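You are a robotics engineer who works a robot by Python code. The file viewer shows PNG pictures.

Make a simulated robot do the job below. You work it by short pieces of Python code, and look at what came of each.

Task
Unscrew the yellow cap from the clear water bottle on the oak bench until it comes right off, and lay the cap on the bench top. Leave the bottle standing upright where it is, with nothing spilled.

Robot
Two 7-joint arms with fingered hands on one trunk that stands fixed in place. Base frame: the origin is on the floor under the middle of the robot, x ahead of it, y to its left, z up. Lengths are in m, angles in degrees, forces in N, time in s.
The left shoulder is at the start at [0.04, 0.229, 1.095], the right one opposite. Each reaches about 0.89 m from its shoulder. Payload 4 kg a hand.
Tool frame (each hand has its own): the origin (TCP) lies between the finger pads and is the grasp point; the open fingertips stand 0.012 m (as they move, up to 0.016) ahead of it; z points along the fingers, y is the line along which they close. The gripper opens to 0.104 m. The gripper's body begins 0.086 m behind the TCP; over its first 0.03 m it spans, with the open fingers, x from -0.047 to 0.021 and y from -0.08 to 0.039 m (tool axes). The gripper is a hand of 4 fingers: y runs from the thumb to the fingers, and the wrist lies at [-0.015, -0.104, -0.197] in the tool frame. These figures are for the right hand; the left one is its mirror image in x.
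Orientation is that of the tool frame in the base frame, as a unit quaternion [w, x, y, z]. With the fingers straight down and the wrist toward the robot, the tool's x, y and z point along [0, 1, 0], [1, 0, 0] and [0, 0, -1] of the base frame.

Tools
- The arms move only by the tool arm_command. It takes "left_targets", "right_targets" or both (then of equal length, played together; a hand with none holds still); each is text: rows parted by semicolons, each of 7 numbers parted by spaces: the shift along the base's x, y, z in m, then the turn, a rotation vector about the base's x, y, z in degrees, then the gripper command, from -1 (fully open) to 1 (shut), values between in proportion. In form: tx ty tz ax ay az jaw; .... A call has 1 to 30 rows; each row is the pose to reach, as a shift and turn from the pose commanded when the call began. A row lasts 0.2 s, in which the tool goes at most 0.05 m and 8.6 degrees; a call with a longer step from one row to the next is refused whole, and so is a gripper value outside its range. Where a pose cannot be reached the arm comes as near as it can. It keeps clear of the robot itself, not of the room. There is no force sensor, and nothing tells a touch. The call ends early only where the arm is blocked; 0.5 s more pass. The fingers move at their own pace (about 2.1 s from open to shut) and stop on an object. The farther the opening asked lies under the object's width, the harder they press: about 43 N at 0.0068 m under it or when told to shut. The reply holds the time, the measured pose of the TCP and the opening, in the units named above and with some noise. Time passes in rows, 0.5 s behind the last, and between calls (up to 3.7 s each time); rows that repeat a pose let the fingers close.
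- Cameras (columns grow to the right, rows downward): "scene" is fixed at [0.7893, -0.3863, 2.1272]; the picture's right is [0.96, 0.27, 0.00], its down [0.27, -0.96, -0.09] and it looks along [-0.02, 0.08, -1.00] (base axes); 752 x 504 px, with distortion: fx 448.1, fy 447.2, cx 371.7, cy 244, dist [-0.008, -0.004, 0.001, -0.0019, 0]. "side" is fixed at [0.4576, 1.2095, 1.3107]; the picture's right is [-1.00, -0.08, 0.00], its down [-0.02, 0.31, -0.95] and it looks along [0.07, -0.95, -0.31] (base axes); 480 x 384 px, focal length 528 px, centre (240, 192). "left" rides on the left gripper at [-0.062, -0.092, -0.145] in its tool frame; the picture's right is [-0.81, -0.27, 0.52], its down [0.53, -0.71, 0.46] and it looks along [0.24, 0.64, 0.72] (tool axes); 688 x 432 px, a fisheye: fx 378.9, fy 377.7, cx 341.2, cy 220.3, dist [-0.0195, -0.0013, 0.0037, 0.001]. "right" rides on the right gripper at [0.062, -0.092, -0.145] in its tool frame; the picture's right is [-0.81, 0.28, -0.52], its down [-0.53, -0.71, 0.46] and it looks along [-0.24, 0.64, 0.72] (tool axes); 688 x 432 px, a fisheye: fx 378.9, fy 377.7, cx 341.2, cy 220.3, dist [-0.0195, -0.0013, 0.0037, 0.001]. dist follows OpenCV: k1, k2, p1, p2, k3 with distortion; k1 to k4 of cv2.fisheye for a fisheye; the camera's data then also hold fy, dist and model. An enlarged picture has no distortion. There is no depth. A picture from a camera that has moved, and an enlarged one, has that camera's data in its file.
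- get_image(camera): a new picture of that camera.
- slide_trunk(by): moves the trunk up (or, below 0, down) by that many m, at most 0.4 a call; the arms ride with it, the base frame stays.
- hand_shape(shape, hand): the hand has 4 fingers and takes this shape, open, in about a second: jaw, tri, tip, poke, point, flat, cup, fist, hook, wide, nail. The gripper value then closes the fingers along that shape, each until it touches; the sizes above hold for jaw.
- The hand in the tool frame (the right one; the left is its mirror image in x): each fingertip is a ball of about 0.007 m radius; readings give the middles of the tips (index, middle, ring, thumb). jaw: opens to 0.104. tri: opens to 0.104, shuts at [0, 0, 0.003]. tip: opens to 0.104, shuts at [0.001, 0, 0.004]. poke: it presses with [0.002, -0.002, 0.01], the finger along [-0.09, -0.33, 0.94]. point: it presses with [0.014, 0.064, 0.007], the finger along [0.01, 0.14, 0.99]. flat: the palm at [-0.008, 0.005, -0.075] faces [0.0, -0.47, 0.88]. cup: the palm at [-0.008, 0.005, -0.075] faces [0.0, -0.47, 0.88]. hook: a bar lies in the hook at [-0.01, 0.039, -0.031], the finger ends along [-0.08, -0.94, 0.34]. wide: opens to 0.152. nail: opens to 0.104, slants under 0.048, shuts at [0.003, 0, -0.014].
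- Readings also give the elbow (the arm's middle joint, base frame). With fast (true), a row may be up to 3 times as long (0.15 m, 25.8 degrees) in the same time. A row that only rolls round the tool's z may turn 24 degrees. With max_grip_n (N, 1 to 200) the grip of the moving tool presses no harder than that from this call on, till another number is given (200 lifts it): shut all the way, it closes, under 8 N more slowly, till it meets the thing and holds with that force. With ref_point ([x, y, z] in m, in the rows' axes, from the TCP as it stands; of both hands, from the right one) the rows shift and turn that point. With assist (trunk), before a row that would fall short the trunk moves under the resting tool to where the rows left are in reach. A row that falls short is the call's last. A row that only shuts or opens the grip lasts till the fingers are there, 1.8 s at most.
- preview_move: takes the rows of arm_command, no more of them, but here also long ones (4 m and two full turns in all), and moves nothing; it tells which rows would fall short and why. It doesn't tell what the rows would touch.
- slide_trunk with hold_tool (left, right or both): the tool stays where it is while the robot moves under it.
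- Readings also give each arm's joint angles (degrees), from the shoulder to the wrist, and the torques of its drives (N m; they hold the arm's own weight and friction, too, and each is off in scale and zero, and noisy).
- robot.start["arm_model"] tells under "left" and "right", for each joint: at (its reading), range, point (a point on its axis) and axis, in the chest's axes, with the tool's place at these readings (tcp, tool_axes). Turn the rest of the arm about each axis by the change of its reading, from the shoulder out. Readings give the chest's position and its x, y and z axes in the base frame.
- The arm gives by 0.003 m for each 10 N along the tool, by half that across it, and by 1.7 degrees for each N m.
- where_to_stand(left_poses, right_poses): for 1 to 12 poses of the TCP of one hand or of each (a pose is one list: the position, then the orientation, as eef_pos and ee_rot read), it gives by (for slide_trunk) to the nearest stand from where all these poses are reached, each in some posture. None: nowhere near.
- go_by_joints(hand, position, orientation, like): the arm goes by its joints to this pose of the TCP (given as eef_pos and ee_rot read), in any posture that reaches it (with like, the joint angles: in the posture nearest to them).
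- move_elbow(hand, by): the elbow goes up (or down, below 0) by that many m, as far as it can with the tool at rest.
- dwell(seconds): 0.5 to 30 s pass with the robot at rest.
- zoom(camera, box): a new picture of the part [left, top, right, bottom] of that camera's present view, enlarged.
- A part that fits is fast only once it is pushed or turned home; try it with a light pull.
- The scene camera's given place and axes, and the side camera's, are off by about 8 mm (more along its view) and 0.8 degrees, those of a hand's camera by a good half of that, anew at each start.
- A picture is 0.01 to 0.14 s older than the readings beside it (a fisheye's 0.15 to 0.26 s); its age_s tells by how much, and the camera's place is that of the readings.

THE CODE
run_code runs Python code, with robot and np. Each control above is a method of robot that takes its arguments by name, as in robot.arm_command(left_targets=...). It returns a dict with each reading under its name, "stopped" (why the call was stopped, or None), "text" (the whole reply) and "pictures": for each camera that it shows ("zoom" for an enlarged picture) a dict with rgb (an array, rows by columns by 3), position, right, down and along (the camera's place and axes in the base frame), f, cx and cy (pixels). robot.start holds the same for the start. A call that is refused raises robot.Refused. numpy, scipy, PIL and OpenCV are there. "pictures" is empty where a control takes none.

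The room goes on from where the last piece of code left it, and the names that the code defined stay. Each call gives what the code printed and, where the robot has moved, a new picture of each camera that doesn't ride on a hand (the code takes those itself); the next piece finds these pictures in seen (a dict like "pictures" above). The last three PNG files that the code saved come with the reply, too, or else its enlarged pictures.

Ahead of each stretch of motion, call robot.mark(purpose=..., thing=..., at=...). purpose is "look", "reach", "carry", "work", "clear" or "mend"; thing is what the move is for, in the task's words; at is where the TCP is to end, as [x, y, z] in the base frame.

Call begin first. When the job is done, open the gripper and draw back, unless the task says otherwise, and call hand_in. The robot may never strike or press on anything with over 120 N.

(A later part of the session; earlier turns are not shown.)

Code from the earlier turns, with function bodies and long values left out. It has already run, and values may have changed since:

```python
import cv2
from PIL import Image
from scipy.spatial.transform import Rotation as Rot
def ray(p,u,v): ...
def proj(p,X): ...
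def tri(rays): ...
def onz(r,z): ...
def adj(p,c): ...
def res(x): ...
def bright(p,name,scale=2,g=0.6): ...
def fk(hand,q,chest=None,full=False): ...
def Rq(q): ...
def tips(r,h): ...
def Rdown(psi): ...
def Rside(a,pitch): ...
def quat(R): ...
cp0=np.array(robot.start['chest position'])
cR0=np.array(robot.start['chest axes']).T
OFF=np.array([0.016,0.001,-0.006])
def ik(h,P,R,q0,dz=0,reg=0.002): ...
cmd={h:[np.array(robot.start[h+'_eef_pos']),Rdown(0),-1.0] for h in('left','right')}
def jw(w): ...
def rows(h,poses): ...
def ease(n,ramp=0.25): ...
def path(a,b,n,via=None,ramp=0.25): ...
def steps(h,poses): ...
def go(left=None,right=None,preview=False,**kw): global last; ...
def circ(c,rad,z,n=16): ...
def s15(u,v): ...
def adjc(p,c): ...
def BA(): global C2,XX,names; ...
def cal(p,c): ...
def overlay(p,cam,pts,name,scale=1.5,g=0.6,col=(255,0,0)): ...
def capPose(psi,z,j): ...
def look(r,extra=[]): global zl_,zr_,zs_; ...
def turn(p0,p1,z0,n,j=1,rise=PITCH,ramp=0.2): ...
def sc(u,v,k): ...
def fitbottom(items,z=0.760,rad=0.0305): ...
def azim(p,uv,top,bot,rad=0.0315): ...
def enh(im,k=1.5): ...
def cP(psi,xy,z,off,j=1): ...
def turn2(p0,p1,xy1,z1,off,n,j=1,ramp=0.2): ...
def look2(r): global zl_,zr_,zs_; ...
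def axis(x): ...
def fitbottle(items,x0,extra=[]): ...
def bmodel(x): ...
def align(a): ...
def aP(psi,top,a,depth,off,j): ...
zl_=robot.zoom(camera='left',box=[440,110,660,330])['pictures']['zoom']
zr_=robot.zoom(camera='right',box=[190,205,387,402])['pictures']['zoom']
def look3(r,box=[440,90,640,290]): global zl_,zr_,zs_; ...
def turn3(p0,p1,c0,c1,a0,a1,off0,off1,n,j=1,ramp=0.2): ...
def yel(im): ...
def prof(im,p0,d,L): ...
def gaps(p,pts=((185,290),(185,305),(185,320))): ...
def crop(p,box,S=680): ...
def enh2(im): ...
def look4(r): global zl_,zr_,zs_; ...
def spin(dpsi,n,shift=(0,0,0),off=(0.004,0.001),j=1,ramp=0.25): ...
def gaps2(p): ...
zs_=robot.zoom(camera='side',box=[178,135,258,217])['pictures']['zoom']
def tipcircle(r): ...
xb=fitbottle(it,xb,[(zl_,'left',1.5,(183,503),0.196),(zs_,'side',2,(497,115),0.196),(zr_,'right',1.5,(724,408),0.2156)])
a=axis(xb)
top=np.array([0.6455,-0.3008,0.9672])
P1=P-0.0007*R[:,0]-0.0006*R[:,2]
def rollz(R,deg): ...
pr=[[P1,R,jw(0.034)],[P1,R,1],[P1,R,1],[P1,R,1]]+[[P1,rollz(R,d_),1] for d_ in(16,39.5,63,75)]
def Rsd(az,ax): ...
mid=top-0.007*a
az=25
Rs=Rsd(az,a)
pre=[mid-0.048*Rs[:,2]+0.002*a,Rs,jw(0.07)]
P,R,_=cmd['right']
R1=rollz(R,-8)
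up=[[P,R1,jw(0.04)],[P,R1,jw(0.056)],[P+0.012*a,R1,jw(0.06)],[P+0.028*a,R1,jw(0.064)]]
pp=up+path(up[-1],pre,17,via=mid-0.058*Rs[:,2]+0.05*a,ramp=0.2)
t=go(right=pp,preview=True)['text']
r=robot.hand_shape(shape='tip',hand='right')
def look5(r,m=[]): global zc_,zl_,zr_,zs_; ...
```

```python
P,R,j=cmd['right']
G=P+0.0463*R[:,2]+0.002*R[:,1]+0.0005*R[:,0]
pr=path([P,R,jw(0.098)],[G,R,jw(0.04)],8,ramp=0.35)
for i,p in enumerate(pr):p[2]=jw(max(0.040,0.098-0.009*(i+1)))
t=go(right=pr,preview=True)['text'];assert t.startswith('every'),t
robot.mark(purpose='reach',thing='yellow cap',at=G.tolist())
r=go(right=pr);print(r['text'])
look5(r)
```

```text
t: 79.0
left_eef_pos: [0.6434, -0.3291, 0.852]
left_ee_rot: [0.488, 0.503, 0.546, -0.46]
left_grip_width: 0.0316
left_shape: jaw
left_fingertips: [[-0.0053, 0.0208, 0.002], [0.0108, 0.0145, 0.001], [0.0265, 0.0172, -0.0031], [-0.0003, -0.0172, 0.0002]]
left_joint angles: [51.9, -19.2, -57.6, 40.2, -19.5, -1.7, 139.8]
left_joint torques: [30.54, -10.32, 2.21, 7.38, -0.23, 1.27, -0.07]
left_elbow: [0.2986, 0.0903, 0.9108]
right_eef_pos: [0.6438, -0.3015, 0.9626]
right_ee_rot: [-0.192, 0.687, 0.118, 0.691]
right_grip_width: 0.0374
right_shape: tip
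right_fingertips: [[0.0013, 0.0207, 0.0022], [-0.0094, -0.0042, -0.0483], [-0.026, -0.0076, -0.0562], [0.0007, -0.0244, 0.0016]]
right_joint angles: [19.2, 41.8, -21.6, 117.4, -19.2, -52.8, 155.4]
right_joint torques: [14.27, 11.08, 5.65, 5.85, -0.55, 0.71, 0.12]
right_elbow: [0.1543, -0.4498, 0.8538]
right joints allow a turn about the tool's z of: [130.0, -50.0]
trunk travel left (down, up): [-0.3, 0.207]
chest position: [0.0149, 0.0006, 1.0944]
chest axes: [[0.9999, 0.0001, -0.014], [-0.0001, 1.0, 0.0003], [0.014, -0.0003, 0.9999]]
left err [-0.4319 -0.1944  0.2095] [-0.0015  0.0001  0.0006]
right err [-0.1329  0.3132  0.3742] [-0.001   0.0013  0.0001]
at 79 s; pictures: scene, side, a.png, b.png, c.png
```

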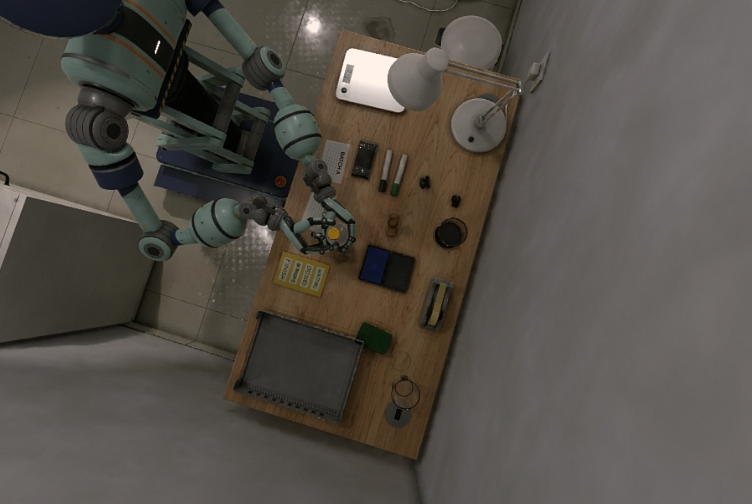

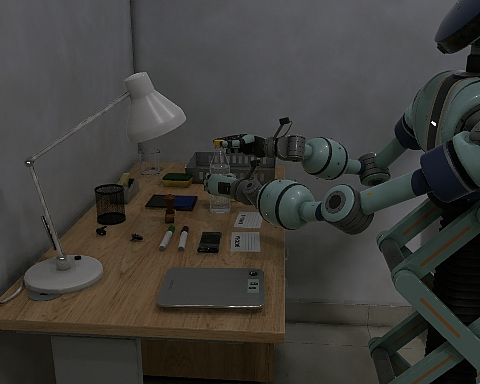

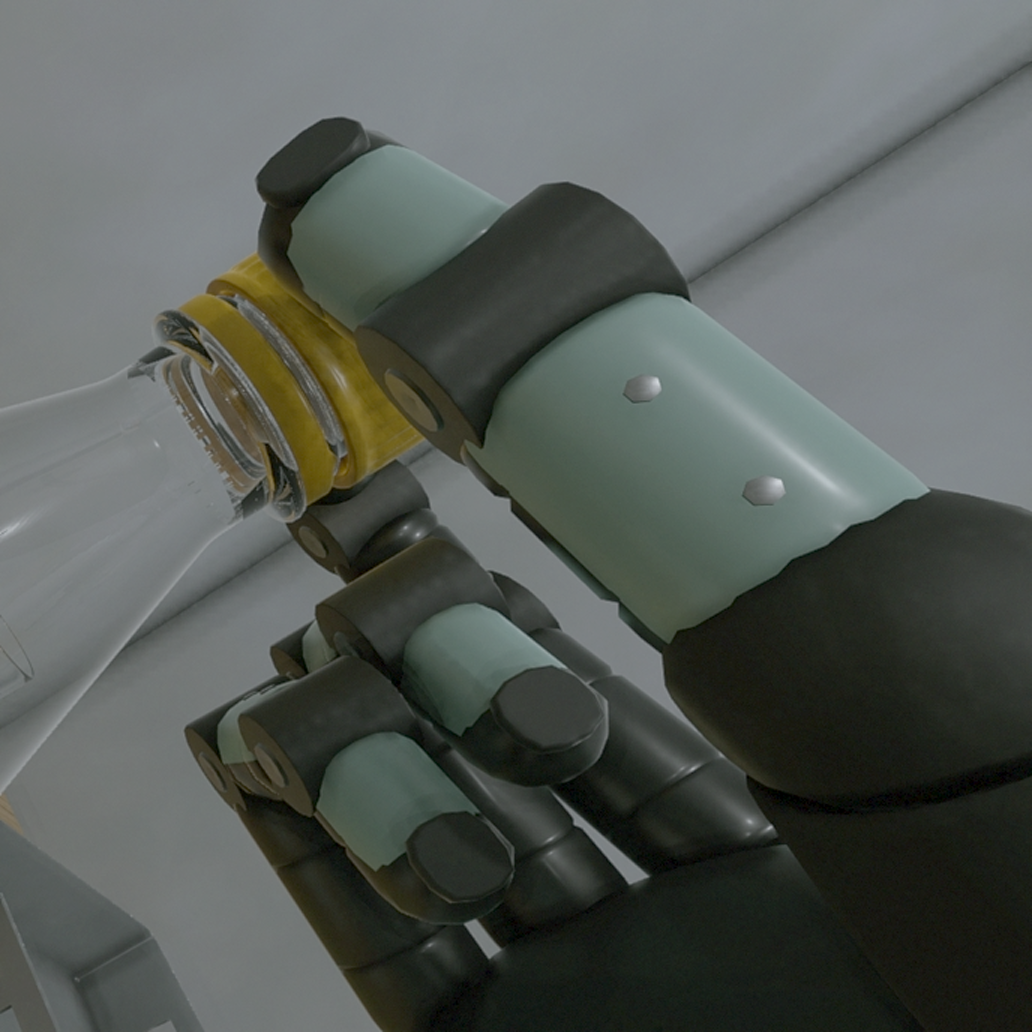

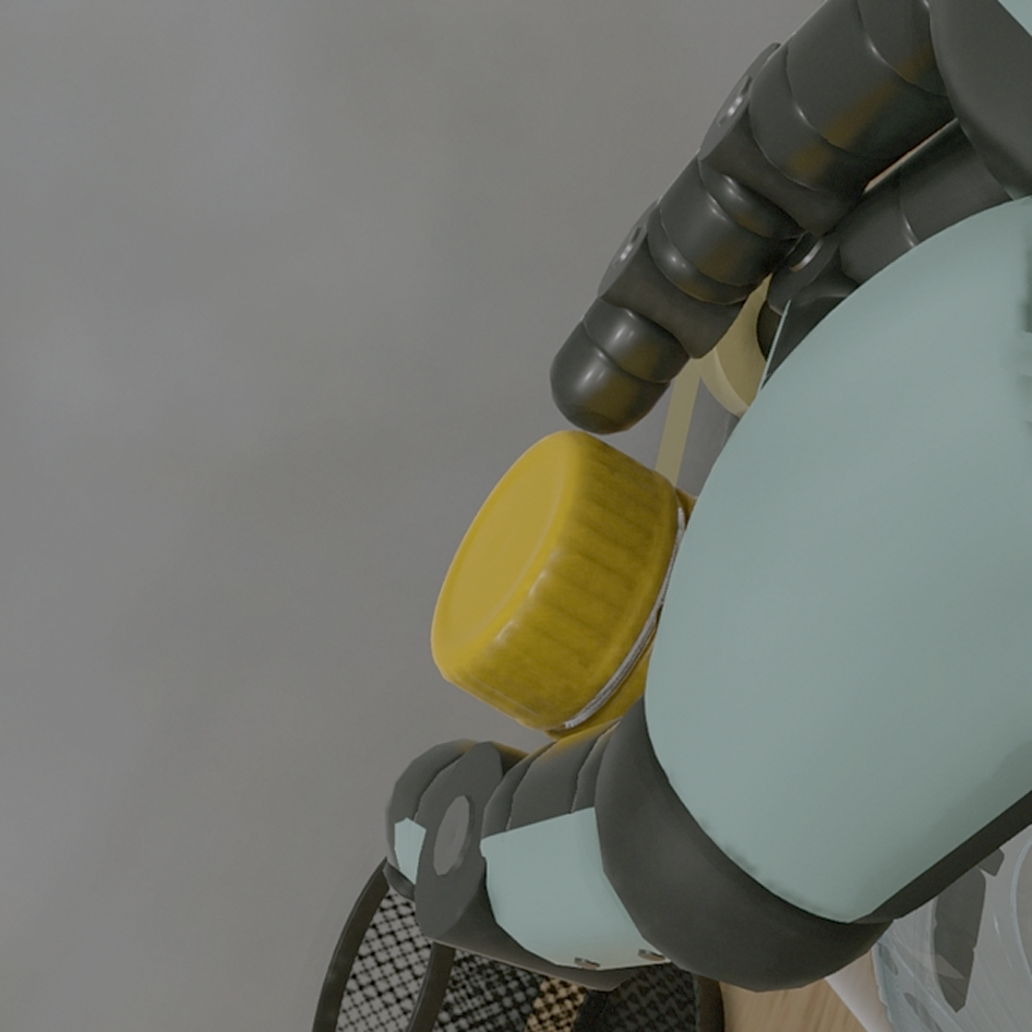

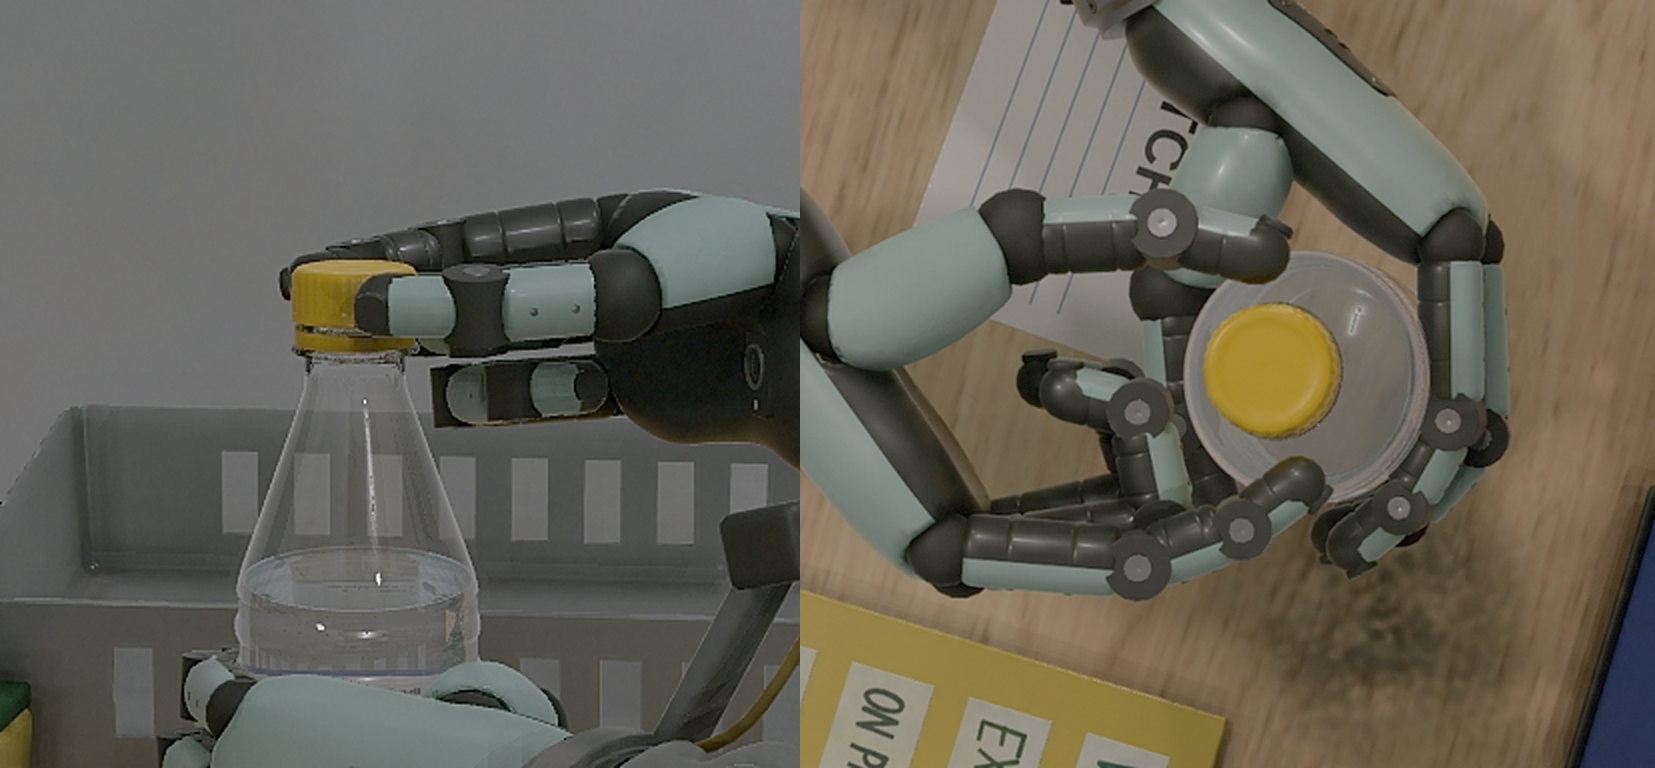

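```python
P,R,j=cmd['right']
G=P-0.001*R[:,2]-0.0014*R[:,0]
r=go(right=[[G,R,jw(0.034)],[G,R,1],[G,R,1]],max_grip_n=200);print(r['text'])
look5(r);r20=r;keep20=(zl_,zr_,zs_,zc_)
```

```text
t: 80.5
left_eef_pos: [0.6438, -0.3296, 0.8515]
left_ee_rot: [0.486, 0.504, 0.548, -0.458]
left_grip_width: 0.0316
left_shape: jaw
left_fingertips: [[-0.0053, 0.0208, 0.002], [0.0108, 0.0145, 0.001], [0.027, 0.0167, -0.0032], [0.0016, -0.0167, 0.0004]]
left_joint angles: [52.1, -19.3, -58.0, 40.1, -19.4, -1.9, 139.9]
left_joint torques: [31.05, -8.84, 2.89, 6.74, -0.02, 1.35, 0.17]
left_elbow: [0.2999, 0.0885, 0.9132]
right_eef_pos: [0.6427, -0.3022, 0.9617]
right_ee_rot: [-0.192, 0.686, 0.118, 0.691]
right_grip_width: 0.0299
right_shape: tip
right_fingertips: [[-0.0013, 0.0234, 0.0016], [-0.0072, -0.004, -0.0556], [-0.0249, -0.0057, -0.0641], [0.0011, -0.0135, 0.0009]]
right_joint angles: [18.3, 40.2, -20.0, 117.4, -19.2, -52.1, 153.5]
right_joint torques: [14.01, 11.59, 6.06, 4.89, -0.53, 0.19, 0.1]
right_elbow: [0.1519, -0.4425, 0.8457]
right joints allow a turn about the tool's z of: [130.0, -50.0]
trunk travel left (down, up): [-0.3, 0.207]
chest position: [0.0149, 0.0007, 1.0944]
chest axes: [[0.9999, 0.0001, -0.0141], [-0.0001, 1.0, 0.0002], [0.0141, -0.0002, 0.9999]]
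left err [-0.0301 -0.1265  0.2682] [-0.0011 -0.0004  0.0001]
right err [-0.1111  0.2339  0.3877] [-0.0011  0.0009  0.0007]
at 80 s; pictures: scene, side, a.png, b.png, c.png
```

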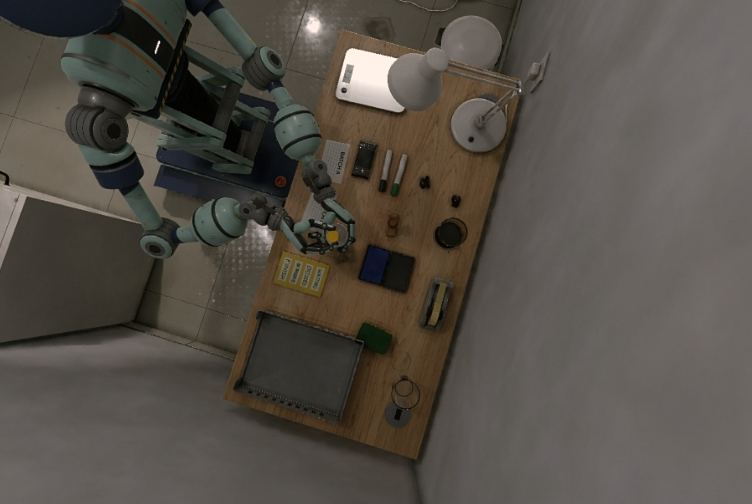

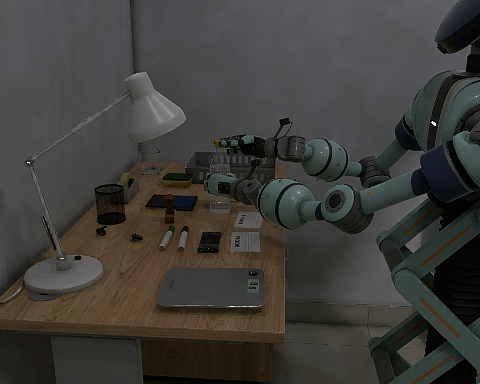

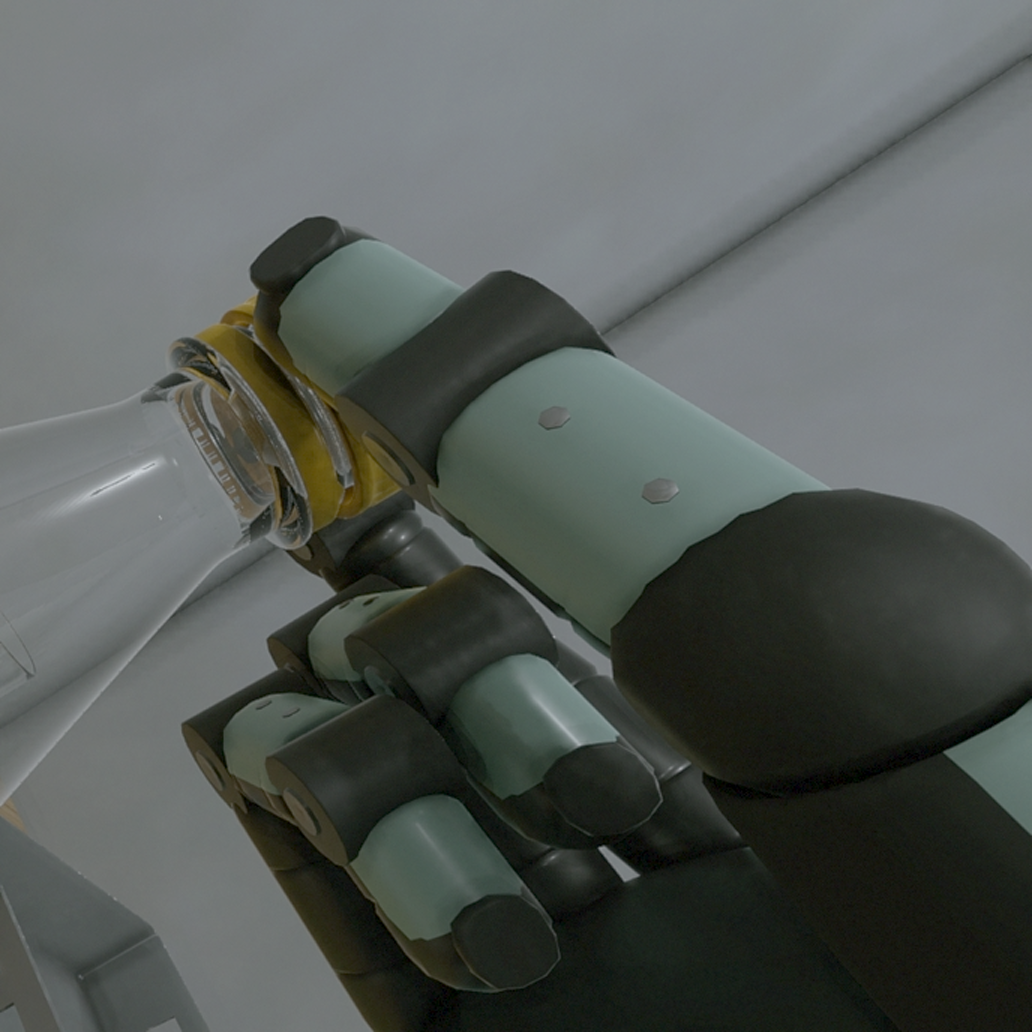

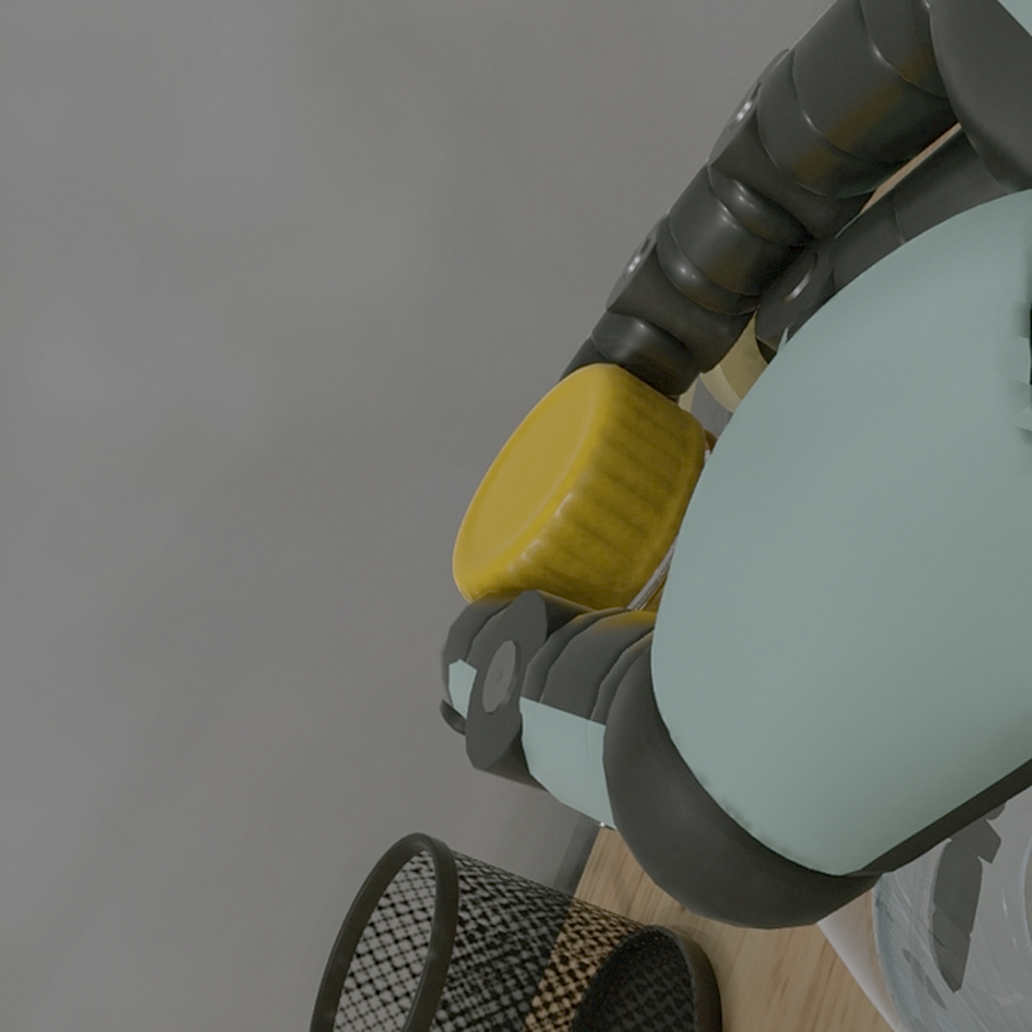

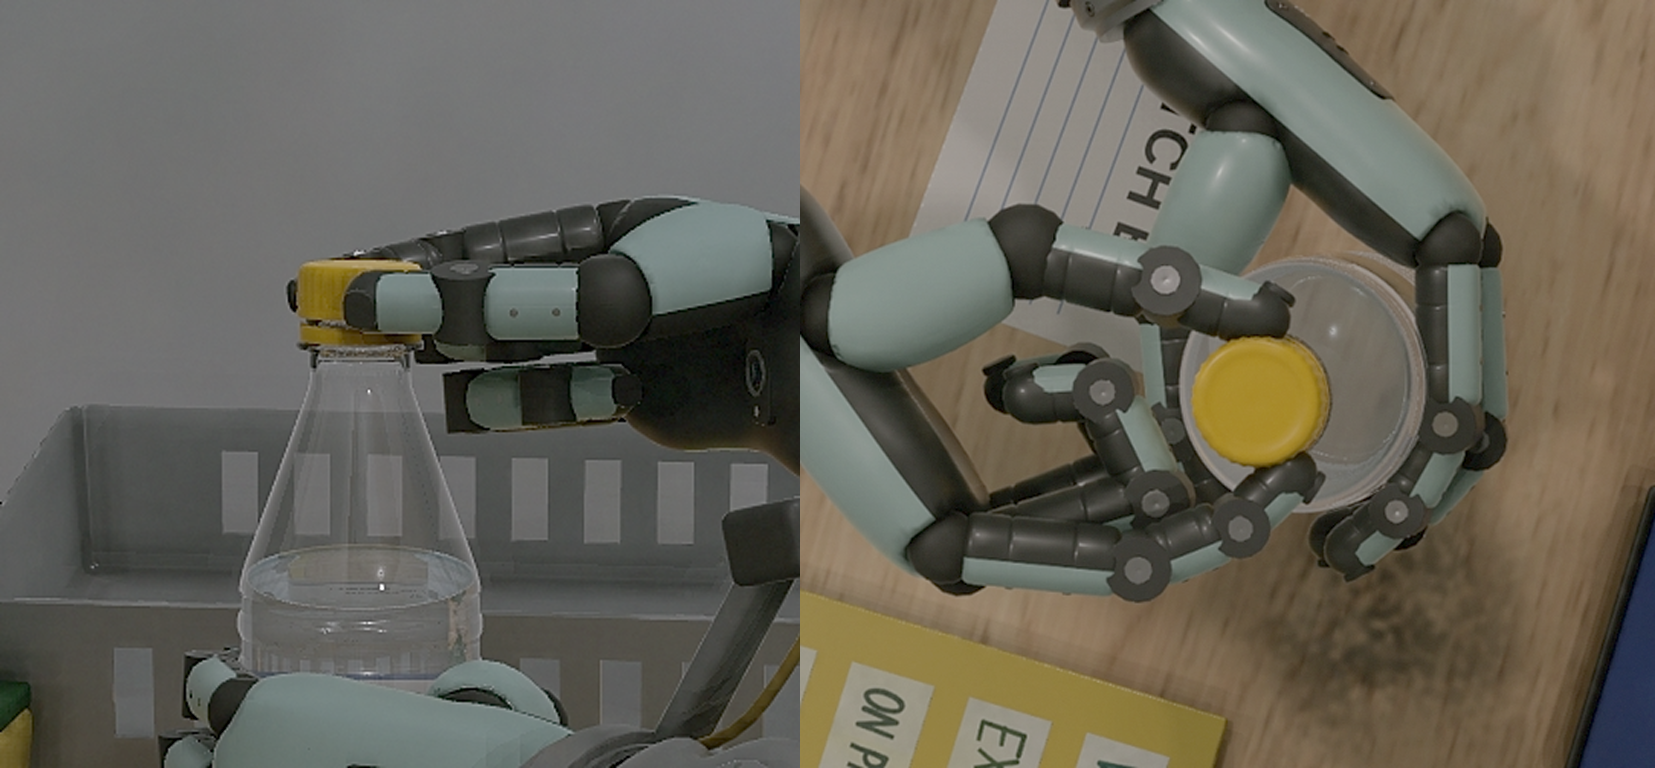

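```python
import inspect
look5(last)
print(last['text'])
```

```text
left err [-0.0301 -0.1265  0.2682] [-0.0011 -0.0004  0.0001]
right err [-0.1111  0.2339  0.3877] [-0.0011  0.0009  0.0007]
t: 80.5
left_eef_pos: [0.6438, -0.3296, 0.8515]
left_ee_rot: [0.486, 0.504, 0.548, -0.458]
left_grip_width: 0.0316
left_shape: jaw
left_fingertips: [[-0.0053, 0.0208, 0.002], [0.0108, 0.0145, 0.001], [0.027, 0.0167, -0.0032], [0.0016, -0.0167, 0.0004]]
left_joint angles: [52.1, -19.3, -58.0, 40.1, -19.4, -1.9, 139.9]
left_joint torques: [31.05, -8.84, 2.89, 6.74, -0.02, 1.35, 0.17]
left_elbow: [0.2999, 0.0885, 0.9132]
right_eef_pos: [0.6427, -0.3022, 0.9617]
right_ee_rot: [-0.192, 0.686, 0.118, 0.691]
right_grip_width: 0.0299
right_shape: tip
right_fingertips: [[-0.0013, 0.0234, 0.0016], [-0.0072, -0.004, -0.0556], [-0.0249, -0.0057, -0.0641], [0.0011, -0.0135, 0.0009]]
right_joint angles: [18.3, 40.2, -20.0, 117.4, -19.2, -52.1, 153.5]
right_joint torques: [14.01, 11.59, 6.06, 4.89, -0.53, 0.19, 0.1]
right_elbow: [0.1519, -0.4425, 0.8457]
right joints allow a turn about the tool's z of: [130.0, -50.0]
trunk travel left (down, up): [-0.3, 0.207]
chest position: [0.0149, 0.0007, 1.0944]
chest axes: [[0.9999, 0.0001, -0.0141], [-0.0001, 1.0, 0.0002], [0.0141, -0.0002, 0.9999]]
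at 80 s; pictures: a.png, b.png, c.png
```

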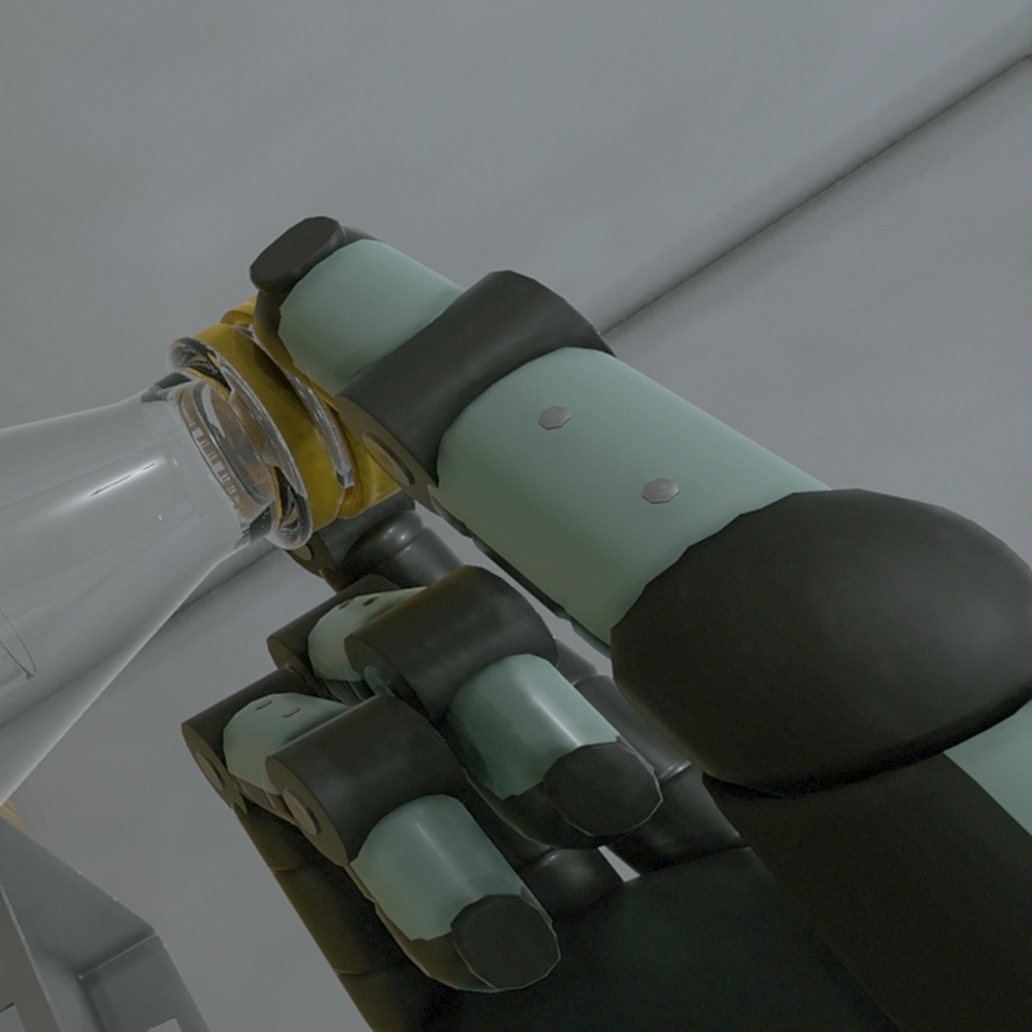

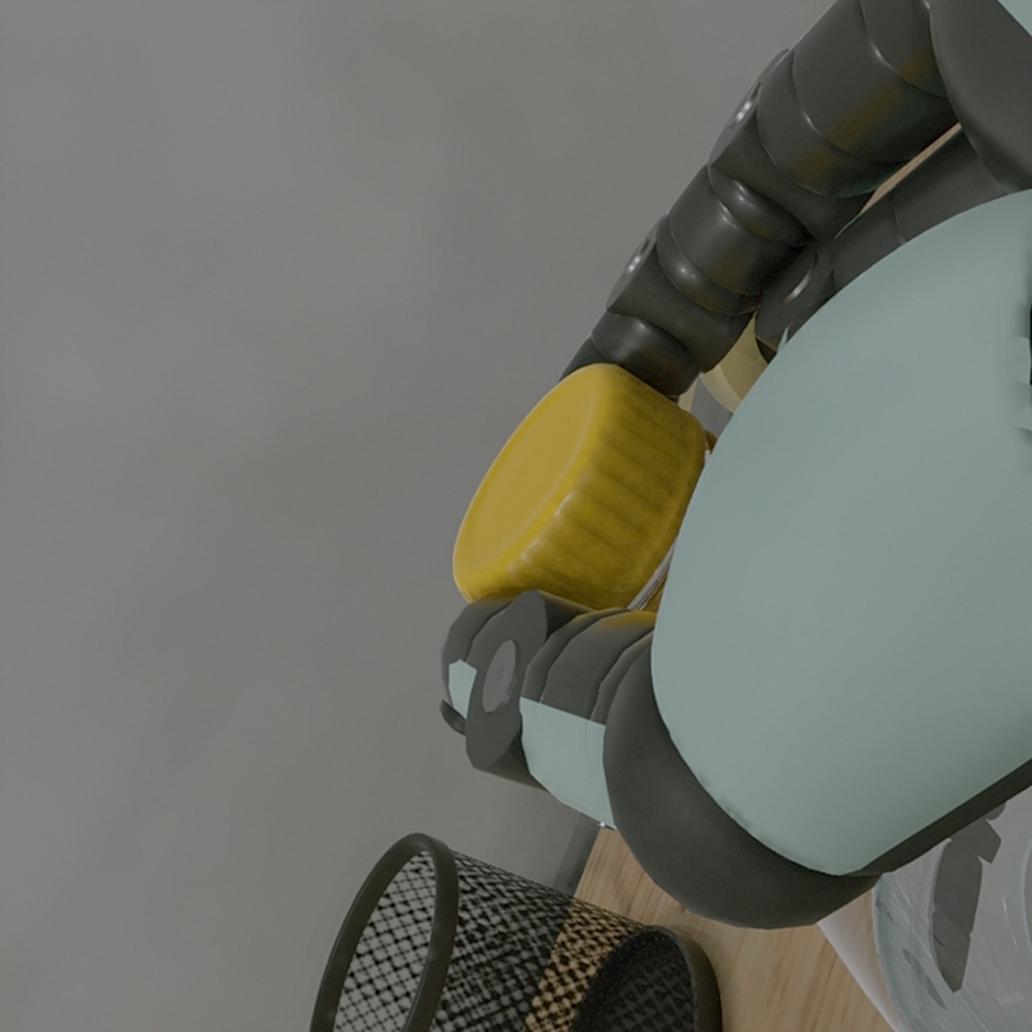

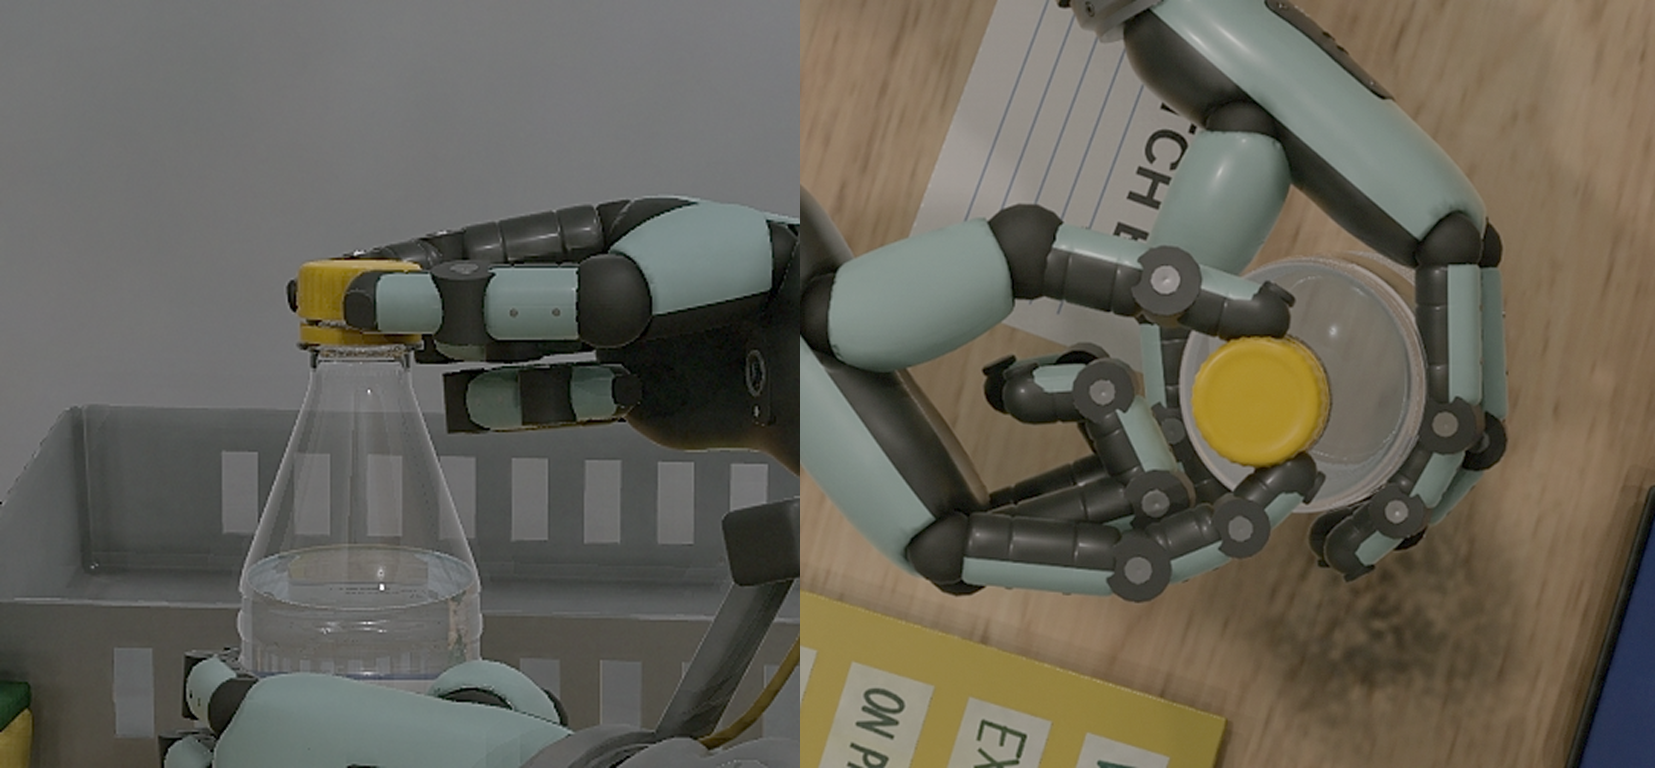

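```python
def captop(zc):
    im=zc['rgb'].astype(np.float32)
    hsv=cv2.cvtColor(zc['rgb'],cv2.COLOR_RGB2HSV)
    m=((hsv[...,0]>17)&(hsv[...,0]<32)&(hsv[...,1]>170)).astype(np.uint8)
    n,l,st,ce=cv2.connectedComponentsWithStats(m)
    print(st[st[:,4]>300],ce[st[:,4]>300])
    return m
m=captop(zc_)
print(zc_['rgb'].shape)
```

```text
[[     0      0    752    503 353538]
 [   353    215     90     95   6243]
 [     0    368    377    135  17293]] [[385.041  241.1332]
 [397.2308 261.7037]
 [175.0737 447.187 ]]
(503, 752, 3)
at 80 s; pictures: none, as the robot has not moved
```

```python
k=768/503
def sc5(u,v): return ((u-800)/k+96,v/k)
pc=cal(zc_,'scene')
ct=onz(ray(pc,*sc5(1256,402)),0.9665);print('cap top',ct)
P,R,_=cmd['right']
cm=ct-a*0.0062
print('in tool',R.T@(cm-P))
for nm,uv in(('thumb tip',(1266,316)),('index tip',(1298,476))):
    X=onz(ray(pc,*sc5(*uv)),0.961);print(nm,X,R.T@(X-P))
def twist(deg,n,c_tool,shift=(0,0,0),j=1,ramp=0.25):
    P,R,_=cmd['right'];c=P+R@np.array(c_tool);out=[]
    for s in ease(n,ramp):
        R2=R@Rot.from_euler('x',deg*s,degrees=True).as_matrix()
        out.append([c-R2@np.array(c_tool)+s*(R2@np.array(shift,float)),R2,j])
    return out
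print(go(right=twist(32,6,[0,0.005,-0.003]),preview=True)['text'])
```

```text
cap top [ 0.6438 -0.3073  0.9665]
in tool [-0.0003  0.0032 -0.0016]
thumb tip [ 0.6394 -0.2868  0.961 ] [-0.0018 -0.0166  0.0028]
index tip [ 0.6577 -0.3209  0.961 ] [0.002  0.0219 0.0051]
every row is in reach
right fingertips at the last pose, as now bent (base frame): [[0.66, -0.315, 0.959], [0.605, -0.348, 0.949], [0.599, -0.351, 0.932], [0.629, -0.296, 0.963]]
at 80 s; pictures: scene, side
```

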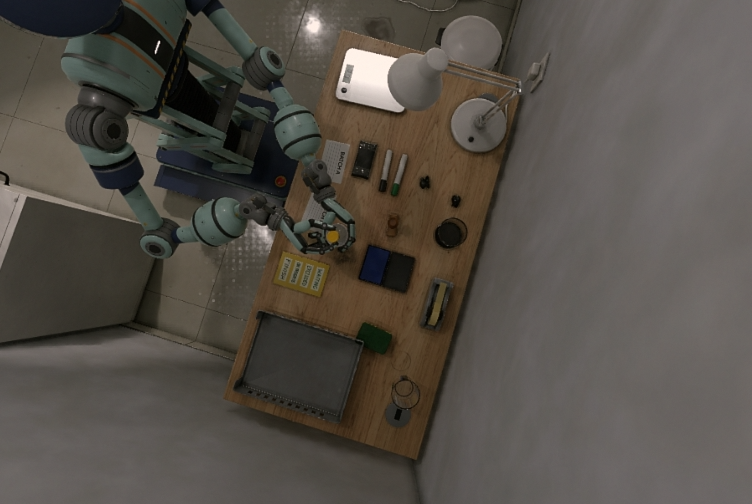

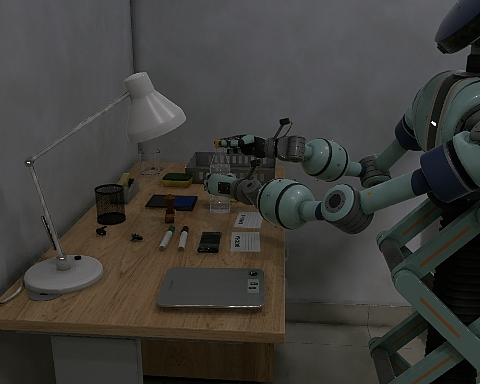

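```python
P,R,_=cmd['right']
P2=P+R@np.array([0,-0.0025,-0.0045])
robot.mark(purpose='mend',thing='yellow cap',at=[float(v) for v in P2])
j=jw(0.039)
r=go(right=[[P,R,j],[(P+P2)/2,R,j],[P2,R,j]])
print(r['right_fingertips'],r['right_grip_width'],r['t'] if 't' in r else '')
look5(r)
```

```text
[[-0.0007, 0.0278, 0.0031], [-0.0088, -0.004, -0.0535], [-0.0245, -0.0076, -0.0612], [0.001, -0.0223, 0.0018]] 0.04 82.0
left err [-0.4299 -0.0792  0.2198] [-0.0017  0.0019  0.0015]
right err [-0.1319  0.3219  0.2163] [-0.0015  0.0009 -0.0001]
at 82 s; pictures: scene, side, a.png, b.png, c.png
```

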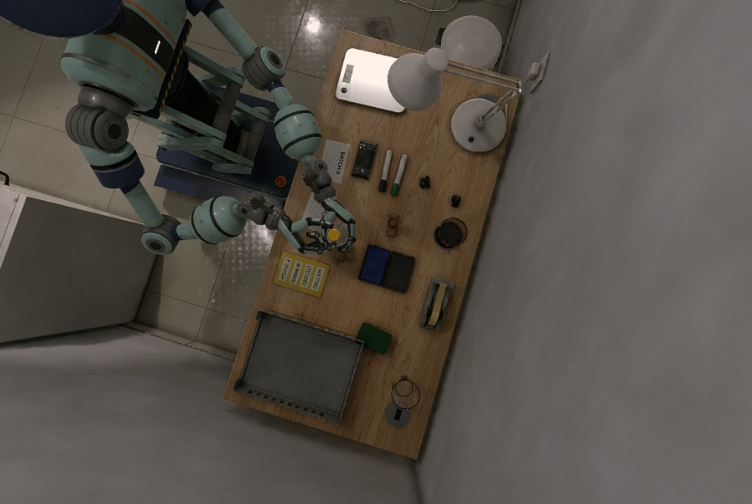

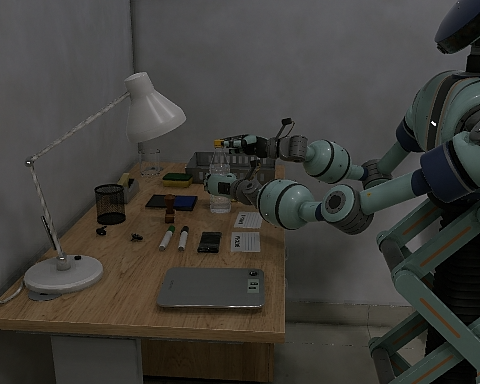

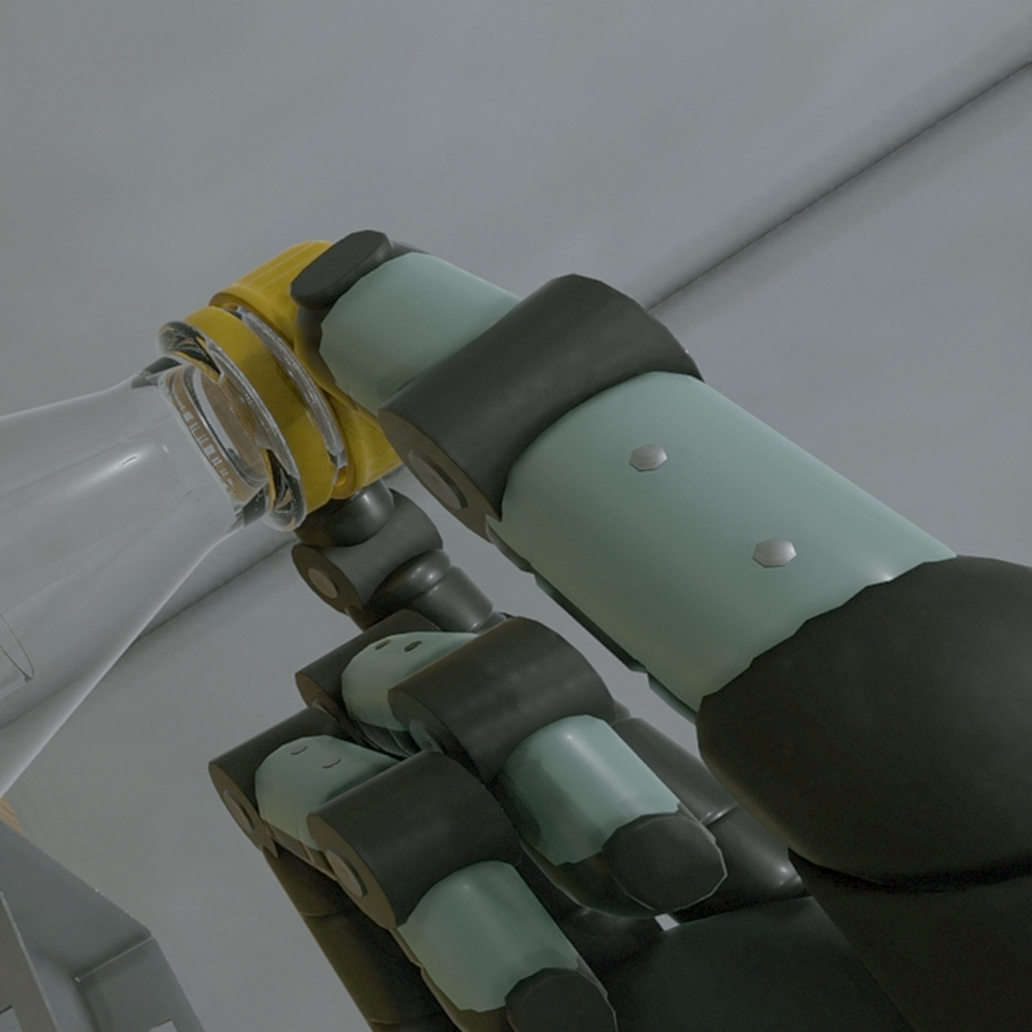

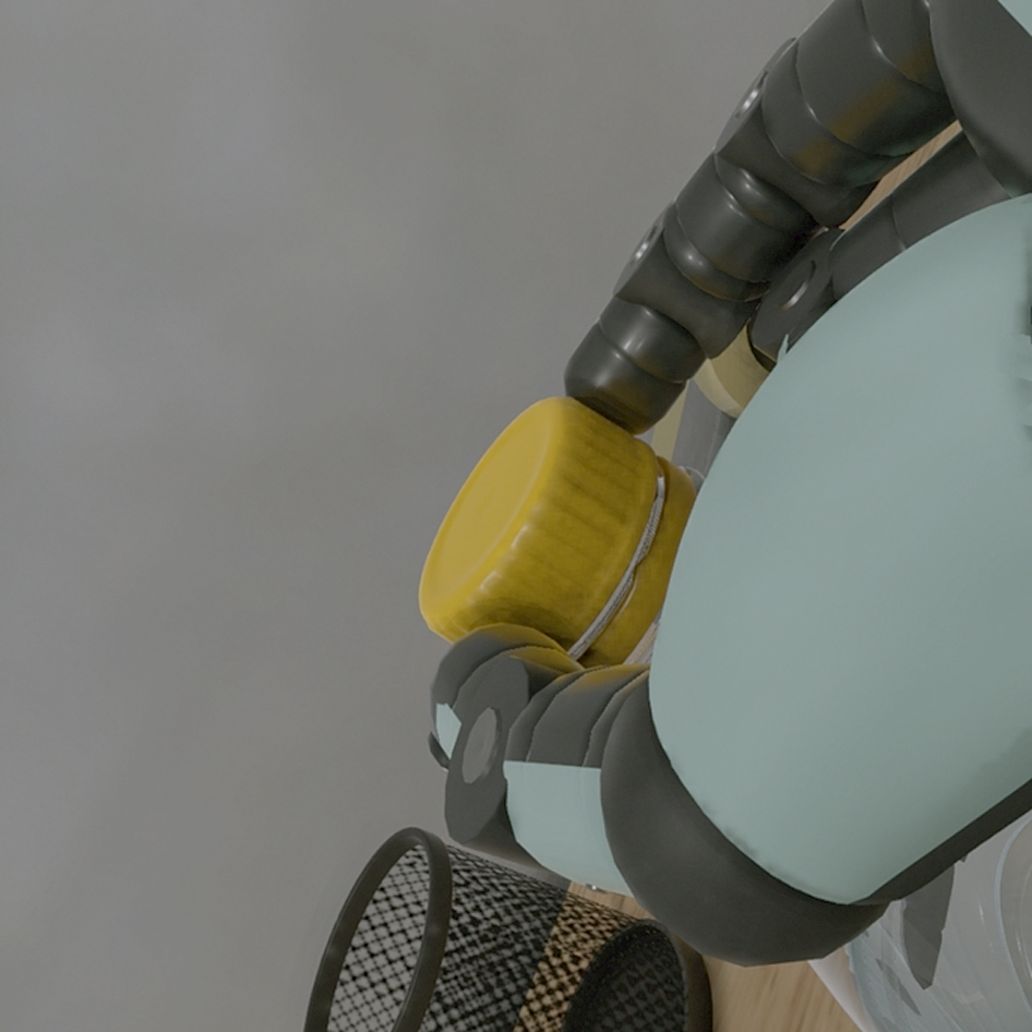

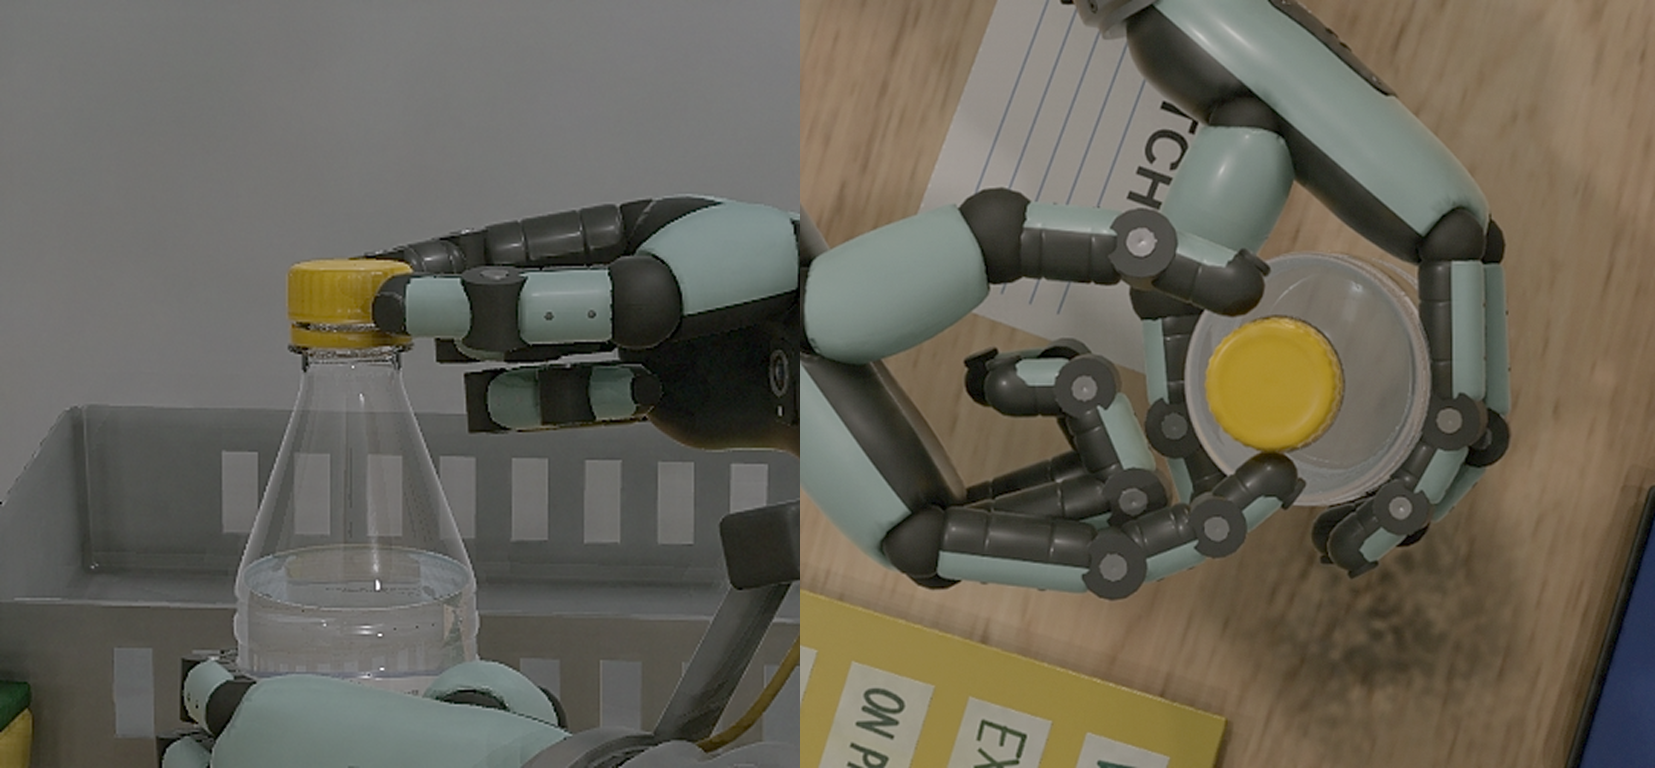

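```python
P,R,j=cmd['right']
P2=P+R@np.array([0,0,0.0035])
robot.mark(purpose='reach',thing='yellow cap',at=[float(v) for v in P2])
r=go(right=[[P2,R,j],[P2,R,j],[P2,R,1]])
print(r['right_fingertips'],r['right_grip_width'],r['t'] if 't' in r else '')
look5(r)
```

```text
[[0.001, 0.026, 0.0044], [-0.0084, -0.004, -0.0503], [-0.025, -0.0072, -0.0577], [0.0012, -0.0118, 0.0013]] 0.0296 83.9
left err [-0.4876 -0.1419  0.2724] [-0.0019  0.0016  0.0014]
right err [0.0109 0.4183 0.5551] [-0.0028  0.0017 -0.0016]
at 84 s; pictures: scene, side, a.png, b.png, c.png
```

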